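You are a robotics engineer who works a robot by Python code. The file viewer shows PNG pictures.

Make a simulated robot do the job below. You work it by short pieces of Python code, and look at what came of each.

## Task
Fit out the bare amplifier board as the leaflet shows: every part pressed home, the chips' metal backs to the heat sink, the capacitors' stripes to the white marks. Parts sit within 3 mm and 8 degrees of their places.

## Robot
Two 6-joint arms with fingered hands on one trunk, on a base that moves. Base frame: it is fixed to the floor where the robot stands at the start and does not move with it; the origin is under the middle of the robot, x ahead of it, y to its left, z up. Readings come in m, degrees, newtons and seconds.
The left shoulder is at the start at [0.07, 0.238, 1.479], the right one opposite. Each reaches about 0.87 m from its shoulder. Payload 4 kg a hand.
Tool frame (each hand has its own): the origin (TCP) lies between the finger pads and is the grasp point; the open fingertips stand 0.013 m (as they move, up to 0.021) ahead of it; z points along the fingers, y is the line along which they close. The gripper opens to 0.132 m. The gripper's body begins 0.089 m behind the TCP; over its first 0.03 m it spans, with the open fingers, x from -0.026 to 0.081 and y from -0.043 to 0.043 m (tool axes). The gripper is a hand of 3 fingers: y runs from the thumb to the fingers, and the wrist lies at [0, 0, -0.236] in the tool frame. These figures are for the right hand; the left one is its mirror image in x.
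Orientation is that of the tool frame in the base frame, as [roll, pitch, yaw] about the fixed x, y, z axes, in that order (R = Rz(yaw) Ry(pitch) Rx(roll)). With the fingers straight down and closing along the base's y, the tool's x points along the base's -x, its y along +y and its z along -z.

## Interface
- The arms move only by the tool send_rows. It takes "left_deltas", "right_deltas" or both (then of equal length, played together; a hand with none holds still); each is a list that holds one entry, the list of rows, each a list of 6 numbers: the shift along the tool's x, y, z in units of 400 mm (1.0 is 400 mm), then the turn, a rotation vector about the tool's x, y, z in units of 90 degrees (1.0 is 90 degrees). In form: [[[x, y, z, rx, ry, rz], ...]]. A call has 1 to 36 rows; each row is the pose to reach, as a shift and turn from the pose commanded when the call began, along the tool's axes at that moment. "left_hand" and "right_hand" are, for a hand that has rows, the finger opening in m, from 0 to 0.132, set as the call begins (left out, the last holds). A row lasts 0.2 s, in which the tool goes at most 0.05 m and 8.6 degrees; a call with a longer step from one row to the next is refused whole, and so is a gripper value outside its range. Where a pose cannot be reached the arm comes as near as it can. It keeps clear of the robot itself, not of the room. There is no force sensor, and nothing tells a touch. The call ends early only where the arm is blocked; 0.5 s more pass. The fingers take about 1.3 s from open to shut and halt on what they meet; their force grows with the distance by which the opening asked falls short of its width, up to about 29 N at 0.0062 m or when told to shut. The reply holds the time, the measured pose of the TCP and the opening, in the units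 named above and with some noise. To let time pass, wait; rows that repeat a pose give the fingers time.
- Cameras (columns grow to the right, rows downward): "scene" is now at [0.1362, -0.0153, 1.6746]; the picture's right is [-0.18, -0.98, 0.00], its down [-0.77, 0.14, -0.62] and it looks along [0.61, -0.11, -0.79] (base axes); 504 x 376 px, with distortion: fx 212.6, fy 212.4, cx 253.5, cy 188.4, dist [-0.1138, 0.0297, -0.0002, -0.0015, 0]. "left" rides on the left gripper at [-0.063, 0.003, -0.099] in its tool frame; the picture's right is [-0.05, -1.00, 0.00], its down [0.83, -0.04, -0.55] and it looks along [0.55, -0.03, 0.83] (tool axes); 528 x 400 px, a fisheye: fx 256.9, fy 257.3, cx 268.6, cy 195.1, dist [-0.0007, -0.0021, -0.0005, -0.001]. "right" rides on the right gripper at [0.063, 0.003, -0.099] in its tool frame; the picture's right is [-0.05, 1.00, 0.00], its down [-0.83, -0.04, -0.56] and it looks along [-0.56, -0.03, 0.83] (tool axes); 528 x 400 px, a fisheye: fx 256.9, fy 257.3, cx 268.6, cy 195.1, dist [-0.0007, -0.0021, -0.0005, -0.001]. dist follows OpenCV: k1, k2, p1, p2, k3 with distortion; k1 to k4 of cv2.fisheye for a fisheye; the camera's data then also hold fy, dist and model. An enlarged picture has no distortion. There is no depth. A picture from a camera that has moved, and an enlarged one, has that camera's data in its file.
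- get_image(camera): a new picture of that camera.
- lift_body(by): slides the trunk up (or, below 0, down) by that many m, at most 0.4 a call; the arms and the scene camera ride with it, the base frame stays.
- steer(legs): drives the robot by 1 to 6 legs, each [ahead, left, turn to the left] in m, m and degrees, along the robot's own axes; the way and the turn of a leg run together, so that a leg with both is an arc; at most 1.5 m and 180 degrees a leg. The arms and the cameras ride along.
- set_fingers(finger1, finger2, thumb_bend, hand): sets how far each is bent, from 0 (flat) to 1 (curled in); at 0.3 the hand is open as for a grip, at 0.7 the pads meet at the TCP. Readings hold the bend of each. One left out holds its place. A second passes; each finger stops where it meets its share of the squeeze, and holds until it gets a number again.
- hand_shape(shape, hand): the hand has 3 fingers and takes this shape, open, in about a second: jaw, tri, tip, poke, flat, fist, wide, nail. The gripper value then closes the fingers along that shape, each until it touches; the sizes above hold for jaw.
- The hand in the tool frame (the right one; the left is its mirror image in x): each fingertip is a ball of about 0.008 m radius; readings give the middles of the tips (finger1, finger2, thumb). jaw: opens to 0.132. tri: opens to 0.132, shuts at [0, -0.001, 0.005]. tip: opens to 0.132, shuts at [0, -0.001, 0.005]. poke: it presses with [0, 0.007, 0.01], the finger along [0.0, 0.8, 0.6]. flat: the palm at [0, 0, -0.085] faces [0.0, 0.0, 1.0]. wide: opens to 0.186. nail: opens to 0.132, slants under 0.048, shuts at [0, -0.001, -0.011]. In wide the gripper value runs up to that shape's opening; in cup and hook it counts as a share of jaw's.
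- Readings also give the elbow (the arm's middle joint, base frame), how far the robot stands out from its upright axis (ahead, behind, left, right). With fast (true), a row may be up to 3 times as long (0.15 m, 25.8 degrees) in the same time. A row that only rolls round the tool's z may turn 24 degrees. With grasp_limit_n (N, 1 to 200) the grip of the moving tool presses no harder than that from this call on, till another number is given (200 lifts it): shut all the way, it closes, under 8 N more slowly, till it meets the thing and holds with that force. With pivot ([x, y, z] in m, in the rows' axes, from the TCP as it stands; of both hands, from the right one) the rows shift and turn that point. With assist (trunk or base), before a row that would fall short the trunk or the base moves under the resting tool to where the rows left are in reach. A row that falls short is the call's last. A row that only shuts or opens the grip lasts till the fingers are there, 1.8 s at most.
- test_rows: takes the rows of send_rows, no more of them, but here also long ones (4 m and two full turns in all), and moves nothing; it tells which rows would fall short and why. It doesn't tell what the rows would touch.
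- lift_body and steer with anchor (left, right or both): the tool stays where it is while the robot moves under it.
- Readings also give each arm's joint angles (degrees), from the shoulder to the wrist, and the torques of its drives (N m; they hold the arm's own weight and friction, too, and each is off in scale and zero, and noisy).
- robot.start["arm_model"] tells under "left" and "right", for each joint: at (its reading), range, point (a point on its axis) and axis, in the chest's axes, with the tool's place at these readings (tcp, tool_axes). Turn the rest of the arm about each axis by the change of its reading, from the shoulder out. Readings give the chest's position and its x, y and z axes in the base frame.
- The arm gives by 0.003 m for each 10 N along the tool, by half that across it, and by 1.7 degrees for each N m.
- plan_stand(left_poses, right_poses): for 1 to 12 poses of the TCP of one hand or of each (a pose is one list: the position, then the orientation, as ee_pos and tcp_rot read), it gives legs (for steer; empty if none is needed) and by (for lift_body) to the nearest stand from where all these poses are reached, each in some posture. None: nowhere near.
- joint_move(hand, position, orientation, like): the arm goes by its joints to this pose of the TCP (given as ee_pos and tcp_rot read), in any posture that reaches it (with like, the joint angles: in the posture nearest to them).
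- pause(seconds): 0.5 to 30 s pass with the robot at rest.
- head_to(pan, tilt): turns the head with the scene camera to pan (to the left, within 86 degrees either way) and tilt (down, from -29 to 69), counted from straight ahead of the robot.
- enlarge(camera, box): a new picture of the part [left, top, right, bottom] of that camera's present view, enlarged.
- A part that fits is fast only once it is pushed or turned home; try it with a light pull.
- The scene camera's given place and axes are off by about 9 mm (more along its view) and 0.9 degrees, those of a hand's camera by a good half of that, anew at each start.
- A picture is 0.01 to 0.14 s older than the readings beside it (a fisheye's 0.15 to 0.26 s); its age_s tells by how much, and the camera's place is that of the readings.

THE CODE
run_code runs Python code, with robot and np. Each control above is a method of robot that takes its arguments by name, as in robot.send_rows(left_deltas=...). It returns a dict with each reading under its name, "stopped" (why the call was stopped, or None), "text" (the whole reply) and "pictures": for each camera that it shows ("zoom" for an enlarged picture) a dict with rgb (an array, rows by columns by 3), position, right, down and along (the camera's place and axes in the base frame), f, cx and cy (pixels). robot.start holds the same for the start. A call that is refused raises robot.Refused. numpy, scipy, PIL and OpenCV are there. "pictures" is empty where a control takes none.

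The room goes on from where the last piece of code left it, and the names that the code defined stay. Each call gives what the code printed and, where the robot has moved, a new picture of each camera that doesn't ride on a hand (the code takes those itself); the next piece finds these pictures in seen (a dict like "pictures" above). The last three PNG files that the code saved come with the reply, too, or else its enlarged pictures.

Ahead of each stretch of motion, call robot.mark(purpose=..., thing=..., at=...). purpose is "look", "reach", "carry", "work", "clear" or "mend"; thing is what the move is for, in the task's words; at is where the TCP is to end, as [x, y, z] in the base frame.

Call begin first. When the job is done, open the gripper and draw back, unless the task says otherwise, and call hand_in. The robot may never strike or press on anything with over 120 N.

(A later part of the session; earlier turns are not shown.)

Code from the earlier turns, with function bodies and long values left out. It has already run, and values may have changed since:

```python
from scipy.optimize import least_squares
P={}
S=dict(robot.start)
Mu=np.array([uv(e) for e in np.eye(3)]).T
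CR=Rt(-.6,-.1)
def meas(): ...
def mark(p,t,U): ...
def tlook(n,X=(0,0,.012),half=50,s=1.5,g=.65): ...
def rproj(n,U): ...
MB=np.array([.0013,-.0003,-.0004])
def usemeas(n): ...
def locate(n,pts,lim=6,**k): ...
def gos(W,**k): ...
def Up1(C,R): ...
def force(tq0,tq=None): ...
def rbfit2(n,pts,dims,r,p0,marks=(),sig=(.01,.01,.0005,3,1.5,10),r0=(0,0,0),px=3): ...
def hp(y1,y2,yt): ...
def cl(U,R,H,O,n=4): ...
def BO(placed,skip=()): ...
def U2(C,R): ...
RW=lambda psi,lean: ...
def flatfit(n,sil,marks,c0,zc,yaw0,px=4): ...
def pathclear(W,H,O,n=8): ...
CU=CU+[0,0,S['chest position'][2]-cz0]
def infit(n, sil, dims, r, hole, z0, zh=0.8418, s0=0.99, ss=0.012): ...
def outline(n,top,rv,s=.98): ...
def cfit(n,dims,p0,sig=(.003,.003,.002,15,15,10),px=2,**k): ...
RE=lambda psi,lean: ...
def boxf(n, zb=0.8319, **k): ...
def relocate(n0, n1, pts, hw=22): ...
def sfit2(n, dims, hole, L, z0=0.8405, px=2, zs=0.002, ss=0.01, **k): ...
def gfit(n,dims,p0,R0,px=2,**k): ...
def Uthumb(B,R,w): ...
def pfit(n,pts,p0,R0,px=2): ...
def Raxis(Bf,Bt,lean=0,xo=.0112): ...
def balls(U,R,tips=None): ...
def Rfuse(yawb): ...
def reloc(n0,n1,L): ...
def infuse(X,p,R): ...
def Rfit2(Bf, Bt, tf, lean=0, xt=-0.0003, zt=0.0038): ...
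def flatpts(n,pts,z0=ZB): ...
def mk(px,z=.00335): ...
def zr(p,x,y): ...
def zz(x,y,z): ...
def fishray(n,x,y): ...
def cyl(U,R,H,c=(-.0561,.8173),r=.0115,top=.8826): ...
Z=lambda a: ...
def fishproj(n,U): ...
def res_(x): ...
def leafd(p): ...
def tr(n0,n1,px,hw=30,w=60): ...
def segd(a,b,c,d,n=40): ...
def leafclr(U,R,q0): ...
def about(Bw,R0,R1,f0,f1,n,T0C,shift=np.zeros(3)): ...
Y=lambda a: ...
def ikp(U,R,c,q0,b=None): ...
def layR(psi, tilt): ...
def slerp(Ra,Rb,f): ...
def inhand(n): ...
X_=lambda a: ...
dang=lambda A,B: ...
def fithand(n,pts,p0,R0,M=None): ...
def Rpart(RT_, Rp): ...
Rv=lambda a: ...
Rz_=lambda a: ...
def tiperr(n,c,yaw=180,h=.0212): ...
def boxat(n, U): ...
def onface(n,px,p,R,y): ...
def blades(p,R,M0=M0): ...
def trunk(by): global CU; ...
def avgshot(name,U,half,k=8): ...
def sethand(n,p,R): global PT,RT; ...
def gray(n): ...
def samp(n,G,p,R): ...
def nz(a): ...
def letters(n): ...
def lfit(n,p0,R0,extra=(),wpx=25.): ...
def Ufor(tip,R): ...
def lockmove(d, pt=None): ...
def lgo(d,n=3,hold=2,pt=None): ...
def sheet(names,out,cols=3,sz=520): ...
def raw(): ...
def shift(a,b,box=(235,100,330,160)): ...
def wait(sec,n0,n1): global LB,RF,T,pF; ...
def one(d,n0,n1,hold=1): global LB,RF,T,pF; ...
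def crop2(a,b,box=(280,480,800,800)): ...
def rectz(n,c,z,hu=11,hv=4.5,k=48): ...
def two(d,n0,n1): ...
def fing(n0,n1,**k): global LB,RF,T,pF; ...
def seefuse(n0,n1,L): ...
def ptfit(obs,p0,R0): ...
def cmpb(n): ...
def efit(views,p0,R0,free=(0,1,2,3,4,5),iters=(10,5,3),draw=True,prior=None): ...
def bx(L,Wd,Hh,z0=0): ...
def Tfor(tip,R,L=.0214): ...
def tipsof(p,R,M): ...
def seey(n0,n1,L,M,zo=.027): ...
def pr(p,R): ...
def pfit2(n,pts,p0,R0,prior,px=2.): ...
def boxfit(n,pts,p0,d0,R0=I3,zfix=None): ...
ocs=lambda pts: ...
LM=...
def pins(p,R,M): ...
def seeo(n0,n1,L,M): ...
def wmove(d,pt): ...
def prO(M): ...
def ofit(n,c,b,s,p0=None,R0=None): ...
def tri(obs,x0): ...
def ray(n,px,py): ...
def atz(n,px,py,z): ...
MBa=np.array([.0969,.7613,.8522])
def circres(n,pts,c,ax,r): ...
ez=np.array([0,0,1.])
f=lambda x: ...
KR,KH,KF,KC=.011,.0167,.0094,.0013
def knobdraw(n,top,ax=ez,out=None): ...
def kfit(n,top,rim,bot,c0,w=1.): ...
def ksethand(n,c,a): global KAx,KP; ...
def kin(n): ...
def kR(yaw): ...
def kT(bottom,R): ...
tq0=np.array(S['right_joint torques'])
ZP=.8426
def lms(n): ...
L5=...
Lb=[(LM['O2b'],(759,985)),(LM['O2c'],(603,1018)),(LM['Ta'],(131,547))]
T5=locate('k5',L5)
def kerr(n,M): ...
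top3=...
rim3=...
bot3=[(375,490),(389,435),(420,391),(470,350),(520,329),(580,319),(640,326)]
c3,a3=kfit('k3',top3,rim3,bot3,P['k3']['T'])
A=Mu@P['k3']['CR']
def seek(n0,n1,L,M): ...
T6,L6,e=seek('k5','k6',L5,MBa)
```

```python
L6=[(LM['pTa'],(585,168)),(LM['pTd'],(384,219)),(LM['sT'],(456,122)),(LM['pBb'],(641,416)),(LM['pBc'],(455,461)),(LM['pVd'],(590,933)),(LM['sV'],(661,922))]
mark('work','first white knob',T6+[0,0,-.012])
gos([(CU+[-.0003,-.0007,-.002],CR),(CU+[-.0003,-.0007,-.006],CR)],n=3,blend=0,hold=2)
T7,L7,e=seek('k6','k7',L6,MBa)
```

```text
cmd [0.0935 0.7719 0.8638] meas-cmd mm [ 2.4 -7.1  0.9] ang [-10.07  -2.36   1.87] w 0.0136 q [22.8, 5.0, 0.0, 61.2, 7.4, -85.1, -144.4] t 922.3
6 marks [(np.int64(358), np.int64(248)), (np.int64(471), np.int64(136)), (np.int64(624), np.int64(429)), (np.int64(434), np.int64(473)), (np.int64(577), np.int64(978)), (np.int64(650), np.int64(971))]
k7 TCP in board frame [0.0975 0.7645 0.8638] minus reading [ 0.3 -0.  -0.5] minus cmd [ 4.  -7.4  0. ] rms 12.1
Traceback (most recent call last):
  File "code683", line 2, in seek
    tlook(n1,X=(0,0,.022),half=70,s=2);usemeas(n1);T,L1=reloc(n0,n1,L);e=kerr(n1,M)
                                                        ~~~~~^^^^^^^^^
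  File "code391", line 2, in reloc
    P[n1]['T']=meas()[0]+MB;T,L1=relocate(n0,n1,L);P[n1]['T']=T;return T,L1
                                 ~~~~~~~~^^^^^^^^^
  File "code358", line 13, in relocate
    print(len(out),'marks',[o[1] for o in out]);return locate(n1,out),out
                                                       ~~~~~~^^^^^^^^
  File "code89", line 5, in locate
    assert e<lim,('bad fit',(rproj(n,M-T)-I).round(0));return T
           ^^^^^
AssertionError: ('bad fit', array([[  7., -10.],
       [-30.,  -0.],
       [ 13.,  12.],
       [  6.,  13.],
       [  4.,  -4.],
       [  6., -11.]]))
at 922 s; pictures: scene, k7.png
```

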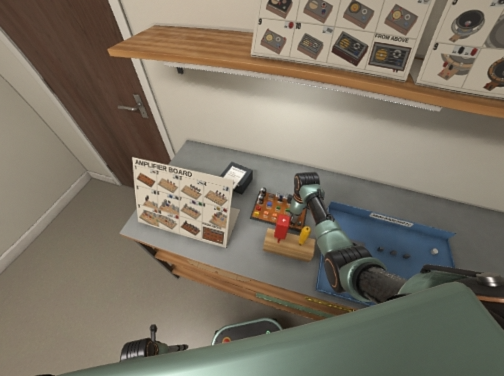

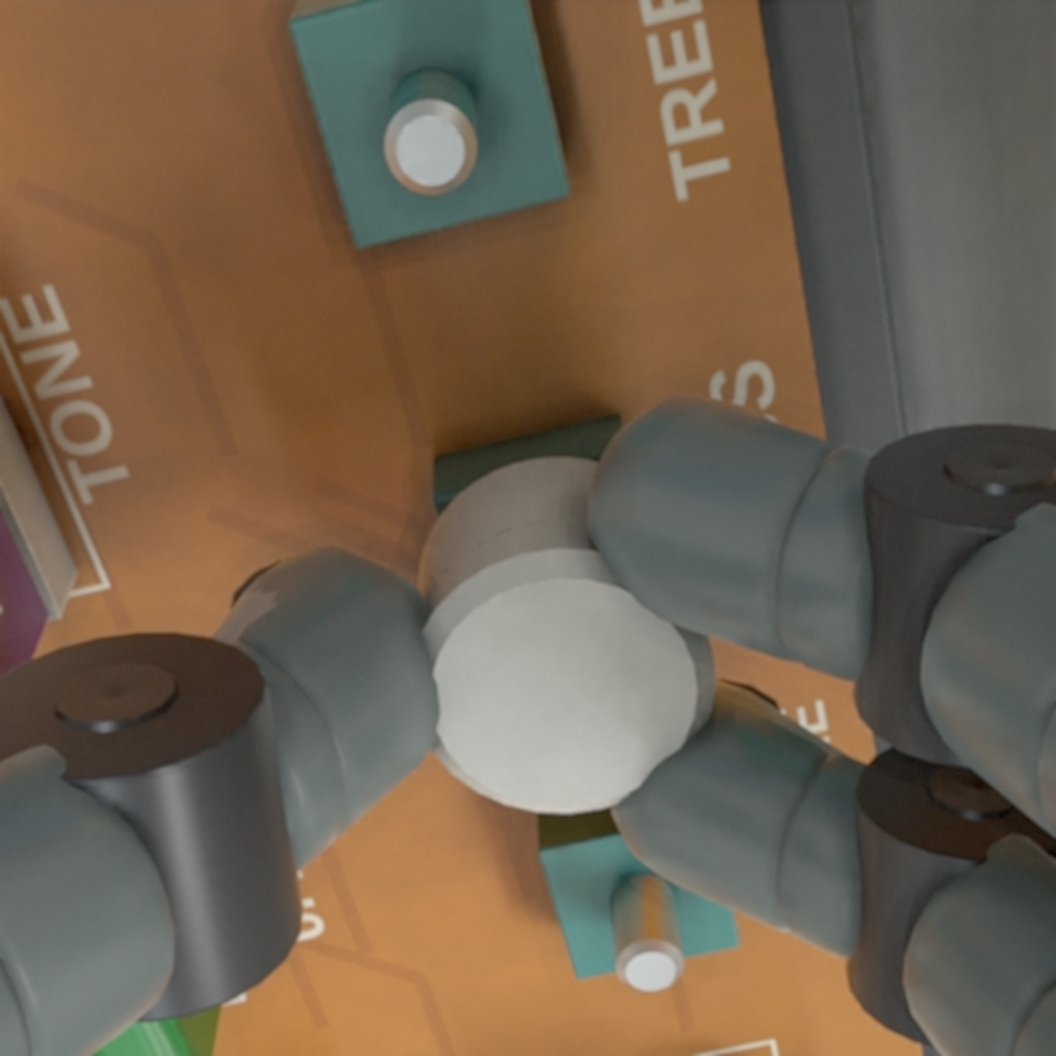

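```python
L7=[(LM['pTa'],(569,195)),(LM['pTd'],(358,248)),(LM['sT'],(430,149)),(LM['pVd'],(577,978)),(LM['pVa'],(738,946)),(LM['pVc'],(540,851)),(LM['sV'],(650,971)),(LM['pTc'],(291,19))]
T7=locate('k7',L7);kerr('k7',MBa);print(force(tq0),S['right_fingertips'])
m='k7z';tlook(m,X=(0,0,.012),half=50,s=2);usemeas(m);P[m]['T']=T7.copy();P[m]['CR']=P['k7']['CR'];knobdraw(m,*kin(m))
```

```text
k7 TCP in board frame [0.0981 0.7638 0.8637] minus reading [ 0.9 -0.8 -0.6] minus cmd [ 4.6 -8.1 -0.1] rms 1.7
knob bottom minus shaft top [ 0.15 -0.71 -4.06] axis deg [ 0.4 -0.1]
[ 0.4 -1.   0.9] [[0.0121, 0.0132, 0.0041], [-0.0121, 0.0135, 0.0057], [-0.0011, -0.0147, 0.0038]]
at 922 s; pictures: k7z.png
```

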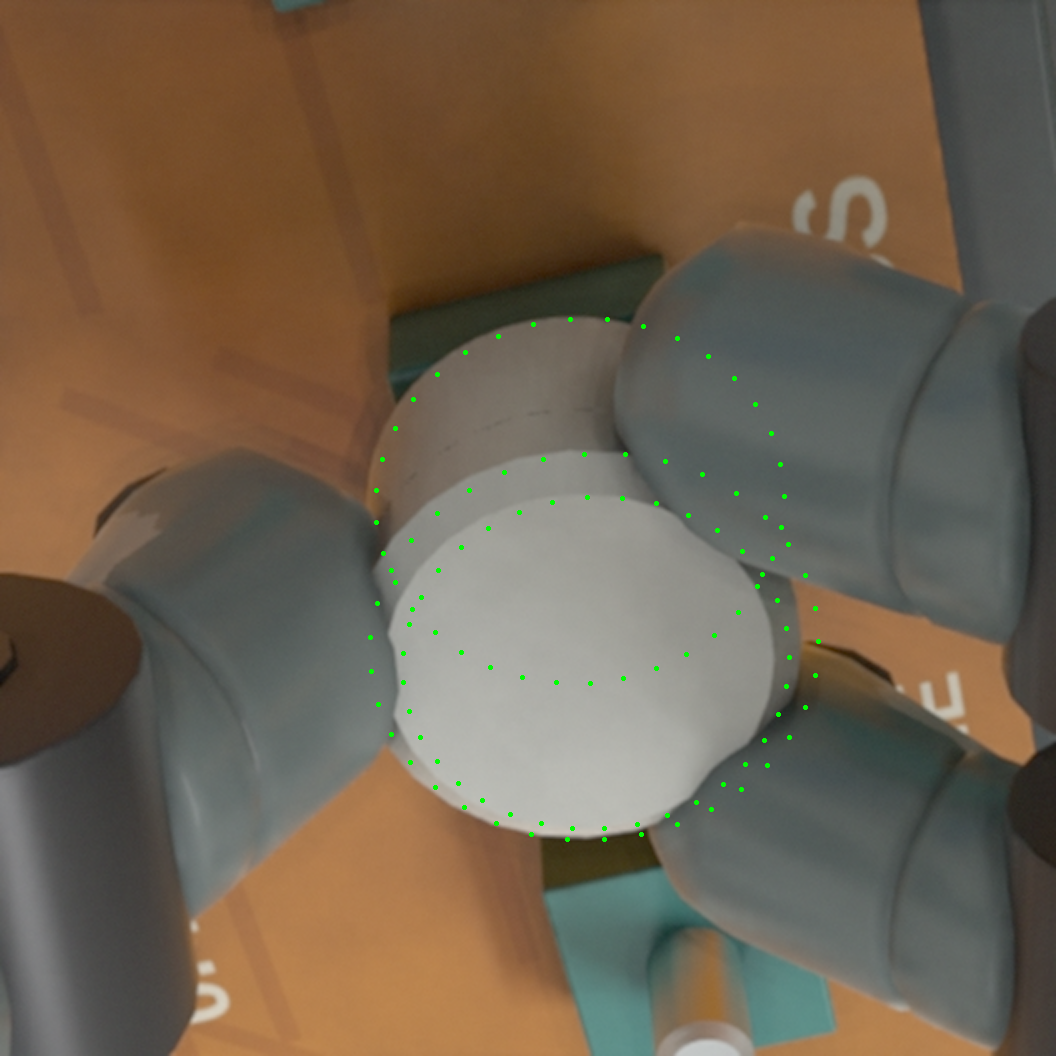

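```python
def seek(n0,n1,L,M):
    tlook(n1,X=(0,0,.022),half=70,s=2);usemeas(n1)
    try: T,L1=reloc(n0,n1,L)
    except AssertionError as ex:
        print('tracking failed',ex);T=meas()[0]+P[n0]['T']-P[n0].get('m',P[n0]['T']-MB);P[n1]['T']=T;L1=None
    P[n1]['m']=meas()[0];e=kerr(n1,M)
    m=n1+'z';tlook(m,X=(0,0,.012),half=50,s=2);usemeas(m);P[m]['T']=T.copy();P[m]['CR']=P[n1]['CR'];knobdraw(m,*kin(m));print('F',force(tq0),S['right_fingertips']);return T,L1,e
P['k7']['m']=meas()[0]
gos([(CU+[0,.0005,-.0065],CR)],n=3,blend=0,hold=2)
T8,L8,e=seek('k7','k8',[l for l in L7 if l[0] not in (LM['sT'],LM['pTc'])],MBa)
```

```text
cmd [0.0935 0.7724 0.8573] meas-cmd mm [ 1.8 -6.8  3. ] ang [-10.09  -2.29   1.82] w 0.0146 q [23.3, 4.9, 0.0, 59.5, 7.3, -83.9, -144.5] t 923.5
6 marks [(np.int64(580), np.int64(211)), (np.int64(361), np.int64(267)), (np.int64(585), np.int64(1010)), (np.int64(750), np.int64(978)), (np.int64(548), np.int64(882)), (np.int64(661), np.int64(1006))]
k8 TCP in board frame [0.0979 0.7644 0.8588] minus reading [ 1.4 -1.  -1.1] minus cmd [ 4.4 -8.1  1.5] rms 1.9
knob bottom minus shaft top [ 0.01 -0.13 -8.97] axis deg [ 0.3 -0.2]
F [-2.6  1.4 -4.4] [[0.0121, 0.0132, 0.0041], [-0.0122, 0.0135, 0.0042], [0.0, -0.0134, 0.0031]]
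at 924 s; pictures: scene, k8.png, k8z.png
```

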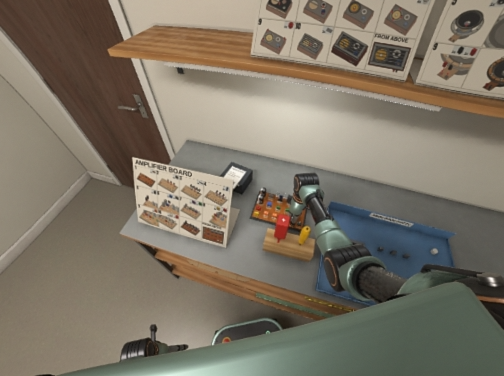

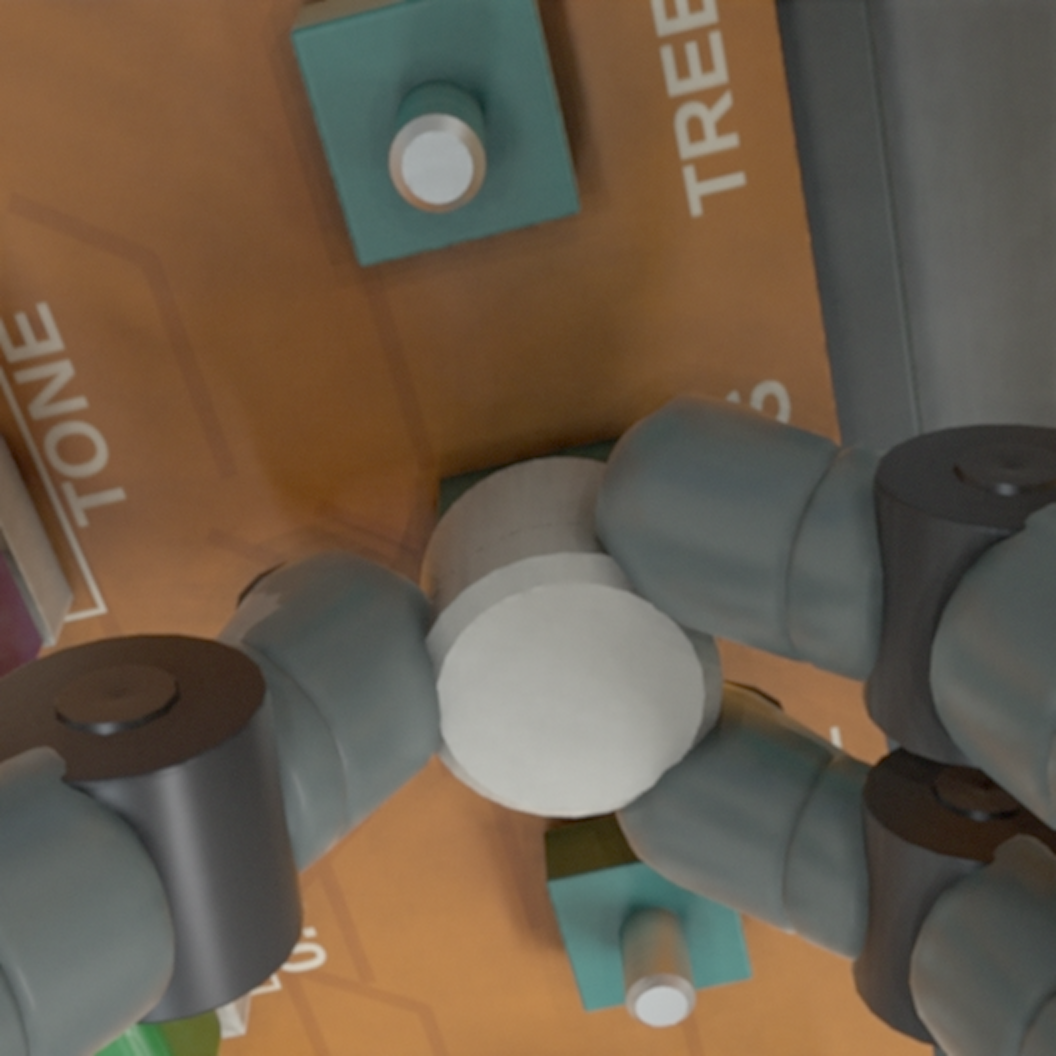

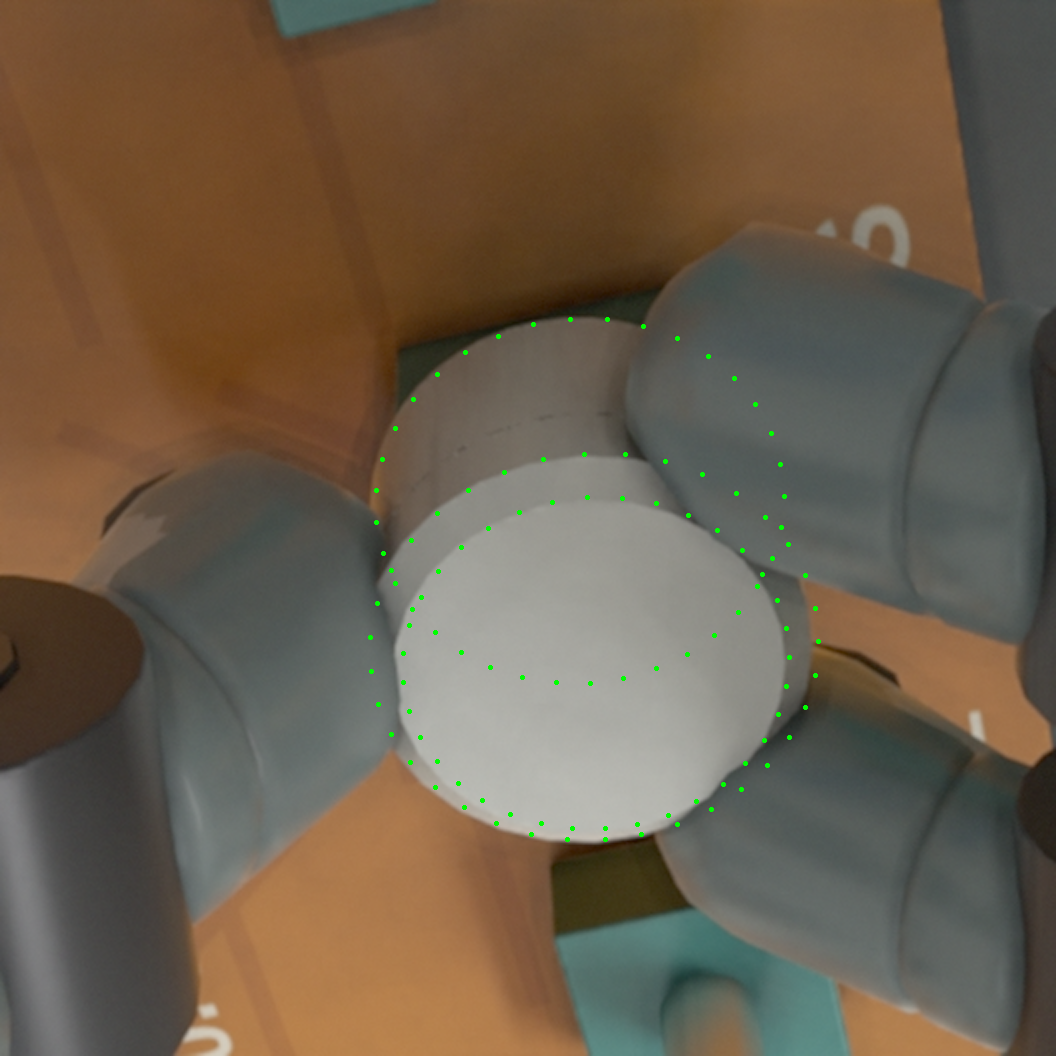

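```python
gos([(CU+[.0012,-.0009,-.005],CR)],n=3,blend=0,hold=2)
T9,L9,e=seek('k8','k9',L8,MBa)
```

```text
cmd [0.0947 0.7715 0.8523] meas-cmd mm [ 0.5 -5.6  6.7] ang [-10.01  -2.03   1.98] w 0.0151 q [23.3, 5.0, 0.0, 59.2, 7.4, -83.3, -144.7] t 924.6
6 marks [(np.int64(583), np.int64(217)), (np.int64(361), np.int64(272)), (np.int64(585), np.int64(1016)), (np.int64(751), np.int64(984)), (np.int64(549), np.int64(888)), (np.int64(661), np.int64(1013))]
k9 TCP in board frame [0.0981 0.7643 0.858 ] minus reading [ 1.6 -1.3 -0.6] minus cmd [ 3.3 -7.2  5.7] rms 1.9
knob bottom minus shaft top [ 0.11 -0.09 -9.84] axis deg [ 0.5 -0.4]
F [-0.8  1.4 -9.4] [[0.0121, 0.0132, 0.0041], [-0.0122, 0.0135, 0.0042], [0.0, -0.0134, 0.0031]]
at 925 s; pictures: scene, k9.png, k9z.png
```

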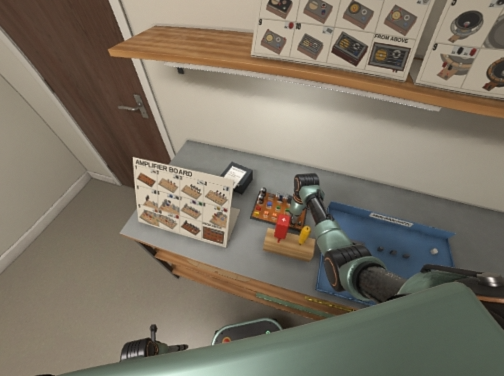

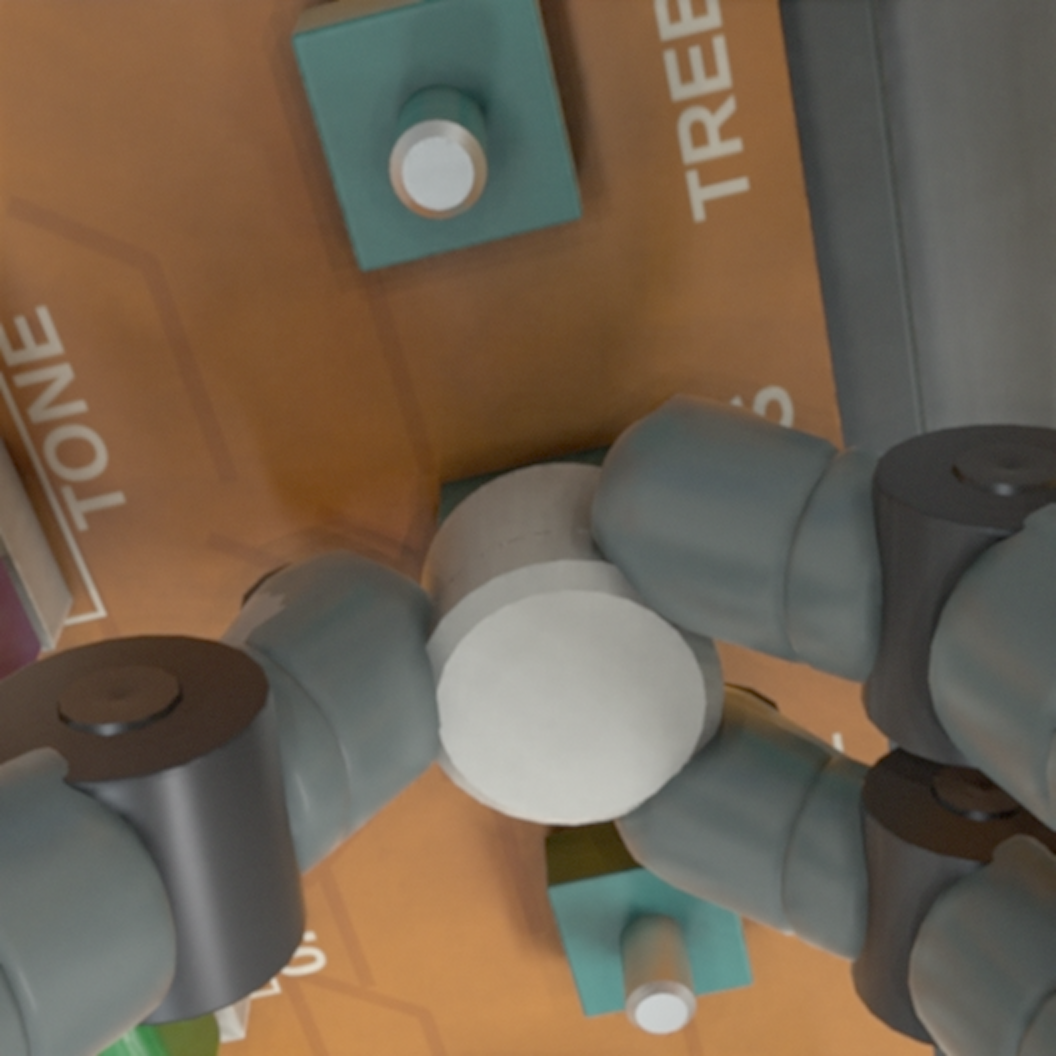

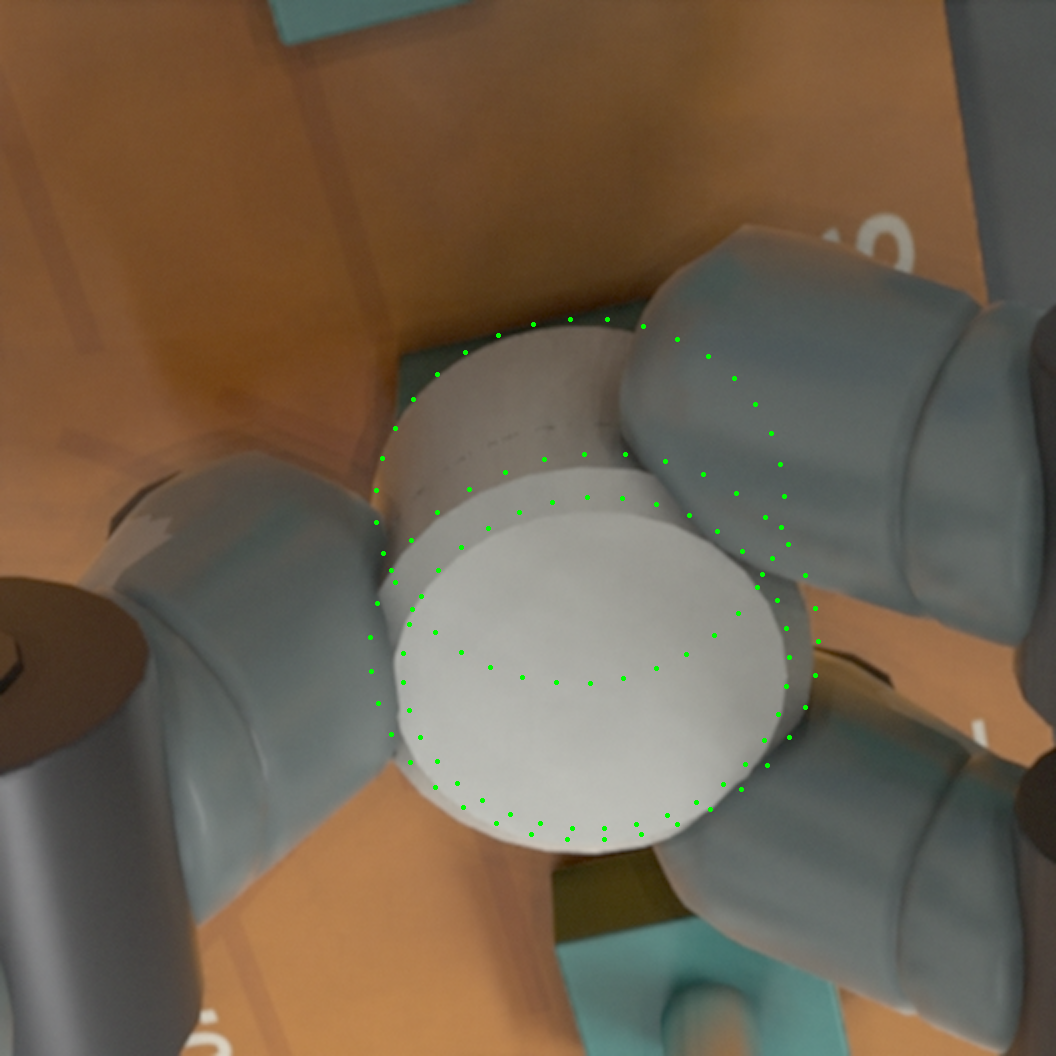

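```python
top9=[(395,665),(410,605),(450,555),(510,523),(590,511),(660,522),(720,558),(770,620),(787,680),(775,750),(730,805),(670,836),(410,745),(450,800),(510,833)]
rim9=[(379,597),(420,535),(480,490),(540,470),(600,466),(635,470),(800,590),(812,660),(805,720),(400,765),(450,815),(520,845),(590,854),(650,847)]
bot9=[(373,500),(385,440),(420,392),(470,353),(530,330),(580,325),(630,330)]
tlook('k9z',X=(0,0,.012),half=50,s=2);usemeas('k9z');P['k9z']['T']=T9.copy();P['k9z']['CR']=P['k9']['CR']
def kedges(n,c,a,win=14,thr=6,skip=None,draw=True,lock=None):
    # refine the knob's pose on image edges
    from PIL import Image
    from scipy.ndimage import map_coordinates,gaussian_filter
    im=gaussian_filter(np.asarray(Image.open(n+'.png').convert('RGB'),float),(1.5,1.5,0))
    return im
c9,a9=kfit('k9z',top9,rim9,bot9,T9);print((c9-a9*KH-MBa)*1000)
def kheight(n,top,rim,bot,M):
    s=least_squares(lambda x:1000*np.r_[circres(n,top,np.r_[M[:2],x[0]],ez,KF),circres(n,rim,np.r_[M[:2],x[0]-KC],ez,KR),circres(n,bot,np.r_[M[:2],x[0]-KH],ez,KR)],[.86],x_scale=.001);print('on the shaft axis: top',s.x,'bottom over pot mm',(s.x-KH-ZP)*1000,'rms',np.sqrt((s.fun**2).mean()))
kheight('k9z',top9,rim9,bot9,MBa);knobdraw('k9z',np.r_[MBa[:2],ZP+KH])
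```

```text
k9z top [0.0979 0.7614 0.8616] axis [-0.001  0.025  1.   ] rms mm 0.179 sd [0.18 0.06 0.31 0.33 0.48]
[ 1.0487 -0.3451 -7.2713]
on the shaft axis: top [0.8599] bottom over pot mm [0.6103] rms 0.28018747640346336
at 925 s; pictures: k9z.png
```

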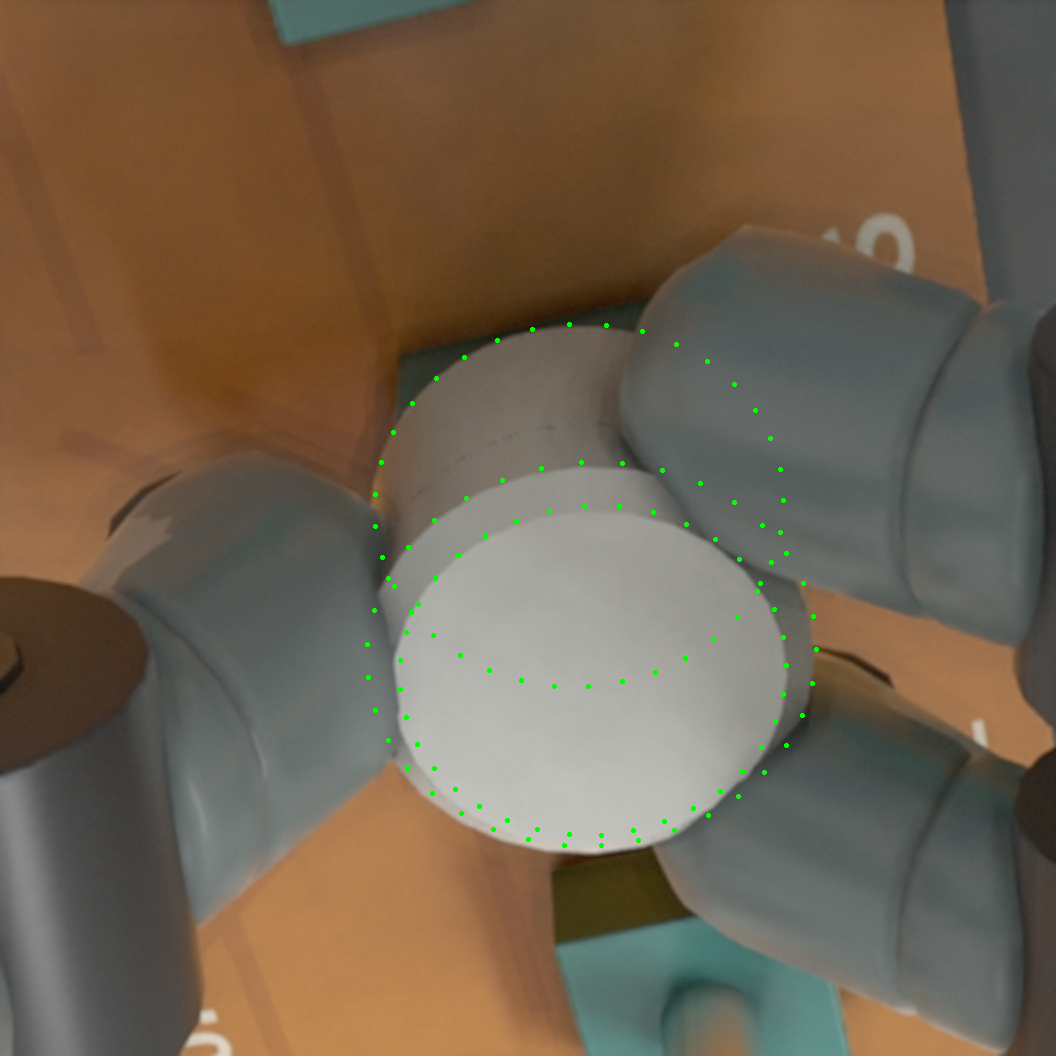

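```python
gos([(CU+[.0013,-.0011,-.006],CR)],n=3,blend=0,hold=2)
T10,L10,e=seek('k9','k10',L9,MBa);knobdraw('k10z',np.r_[MBa[:2],ZP+KH],out='k10s.png')
```

```text
cmd [0.096  0.7704 0.8463] meas-cmd mm [-1.  -4.6 11.3] ang [-9.97 -1.72  2.2 ] w 0.0158 q [23.3, 5.1, 0.0, 58.8, 7.6, -82.7, -144.9] t 925.8
6 marks [(np.int64(588), np.int64(223)), (np.int64(365), np.int64(278)), (np.int64(589), np.int64(1024)), (np.int64(755), np.int64(992)), (np.int64(552), np.int64(896)), (np.int64(665), np.int64(1022))]
k10 TCP in board frame [0.0982 0.7645 0.8567] minus reading [ 1.9 -1.  -0.4] minus cmd [ 2.1 -5.9 10.4] rms 1.8
knob bottom minus shaft top [  0.16   0.2  -11.09] axis deg [ 0.6 -0.7]
F [ -0.6   2.4 -16.4] [[0.0121, 0.0132, 0.0041], [-0.0122, 0.0135, 0.0042], [-0.0001, -0.0126, 0.0028]]
at 926 s; pictures: scene, k10.png, k10z.png, k10s.png
```

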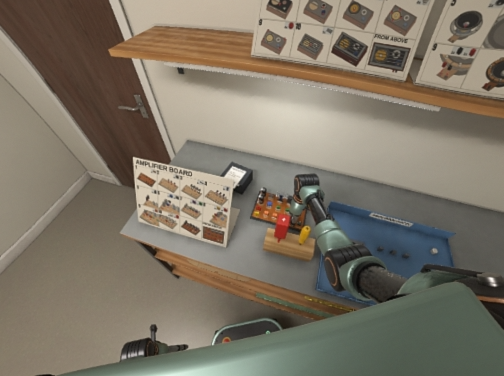

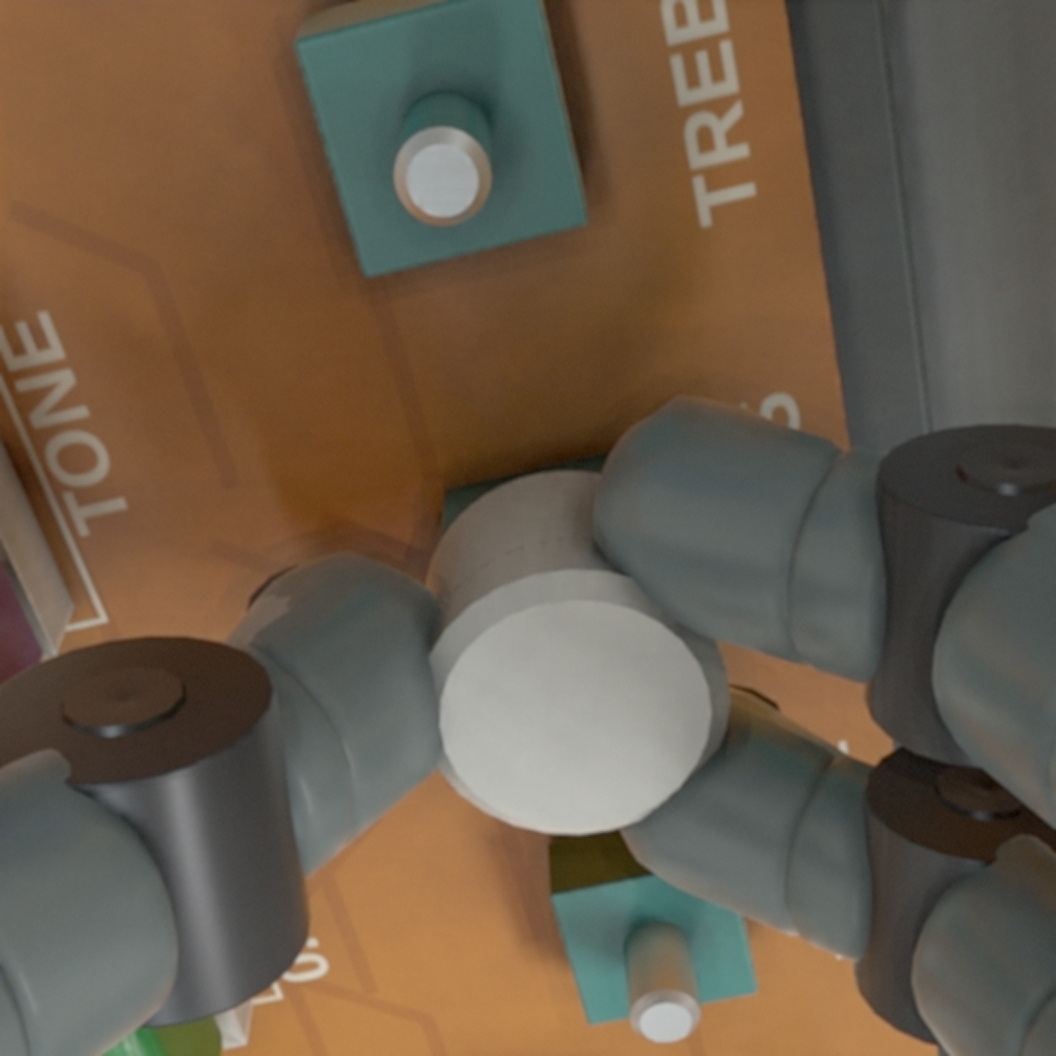

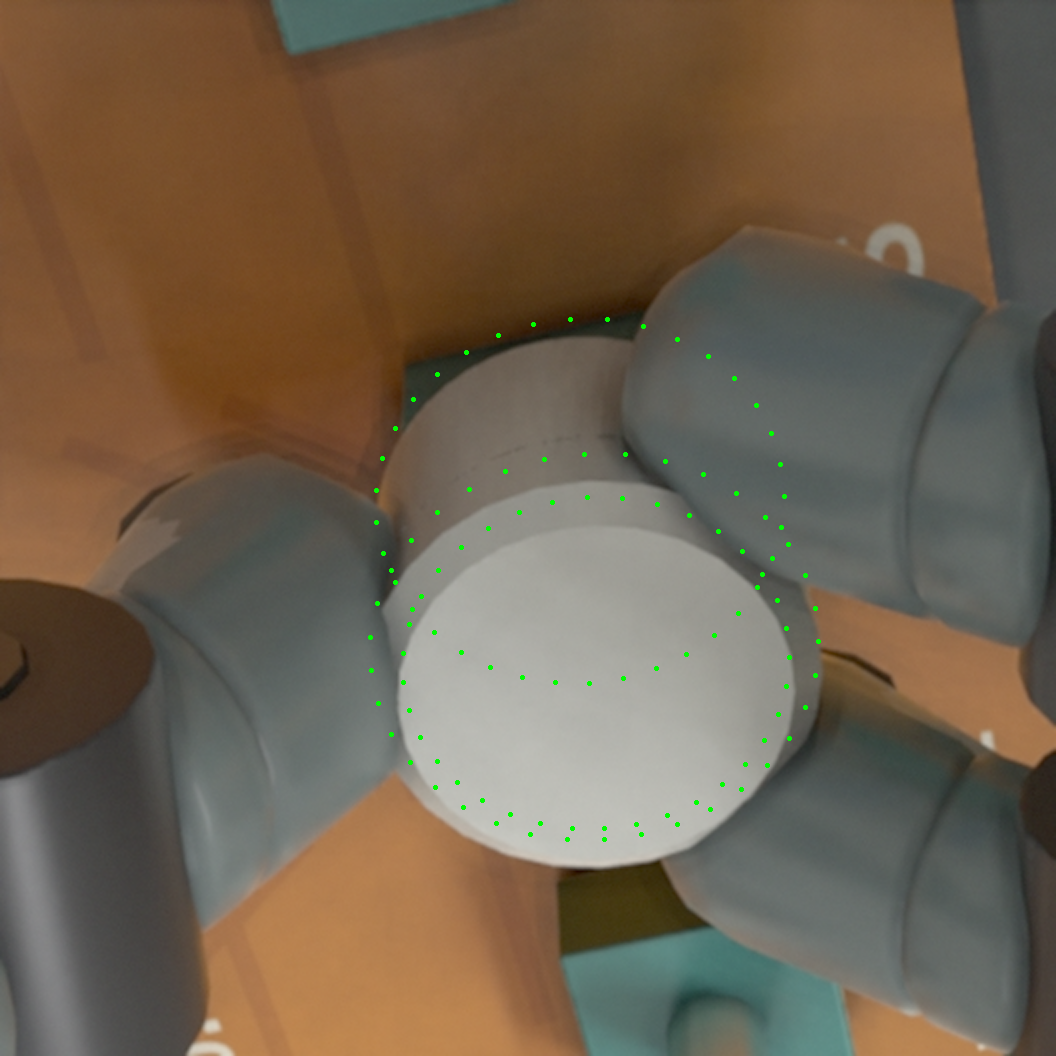

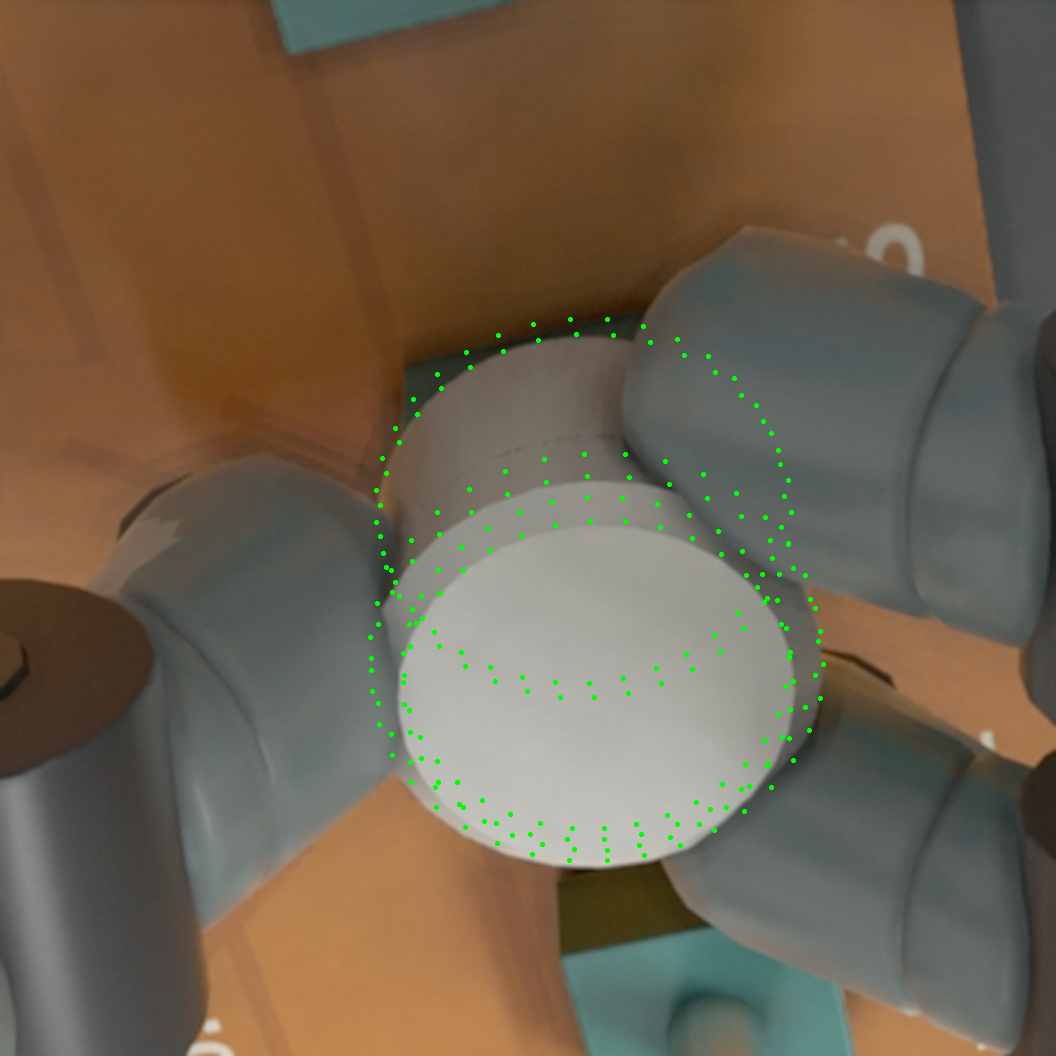

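```python
gos([(np.array([.0934,.7724,.8590]),CR),(np.array([.0930,.7728,.8620]),CR)],n=3,blend=0,hold=2)
T11,L11,e=seek('k10','k11',L10,MBa)
tlook('k11s',X=(0,0,.012),half=50,s=2);P['k11s']['T']=T11.copy();P['k11s']['CR']=P['k11']['CR'];knobdraw('k11s',np.r_[MBa[:2],ZP+KH+.0005])
```

```text
cmd [0.093  0.7728 0.862 ] meas-cmd mm [ 3.  -6.9 -1.8] ang [-10.09  -2.3    1.82] w 0.0136 q [22.9, 4.9, 0.0, 60.3, 7.3, -84.2, -144.5] t 927.3
6 marks [(np.int64(583), np.int64(210)), (np.int64(363), np.int64(265)), (np.int64(586), np.int64(1007)), (np.int64(750), np.int64(975)), (np.int64(549), np.int64(879)), (np.int64(661), np.int64(1002))]
k11 TCP in board frame [0.098  0.7645 0.8593] minus reading [ 0.7 -1.1 -0.5] minus cmd [ 5.  -8.3 -2.7] rms 1.6
knob bottom minus shaft top [ 0.08 -0.01 -8.48] axis deg [ 0.3 -0.1]
F [-2.6 -0.8  4.6] [[0.0114, 0.013, 0.0049], [-0.0126, 0.0128, 0.0045], [-0.0002, -0.0145, 0.0032]]
at 927 s; pictures: scene, k11.png, k11z.png, k11s.png
```

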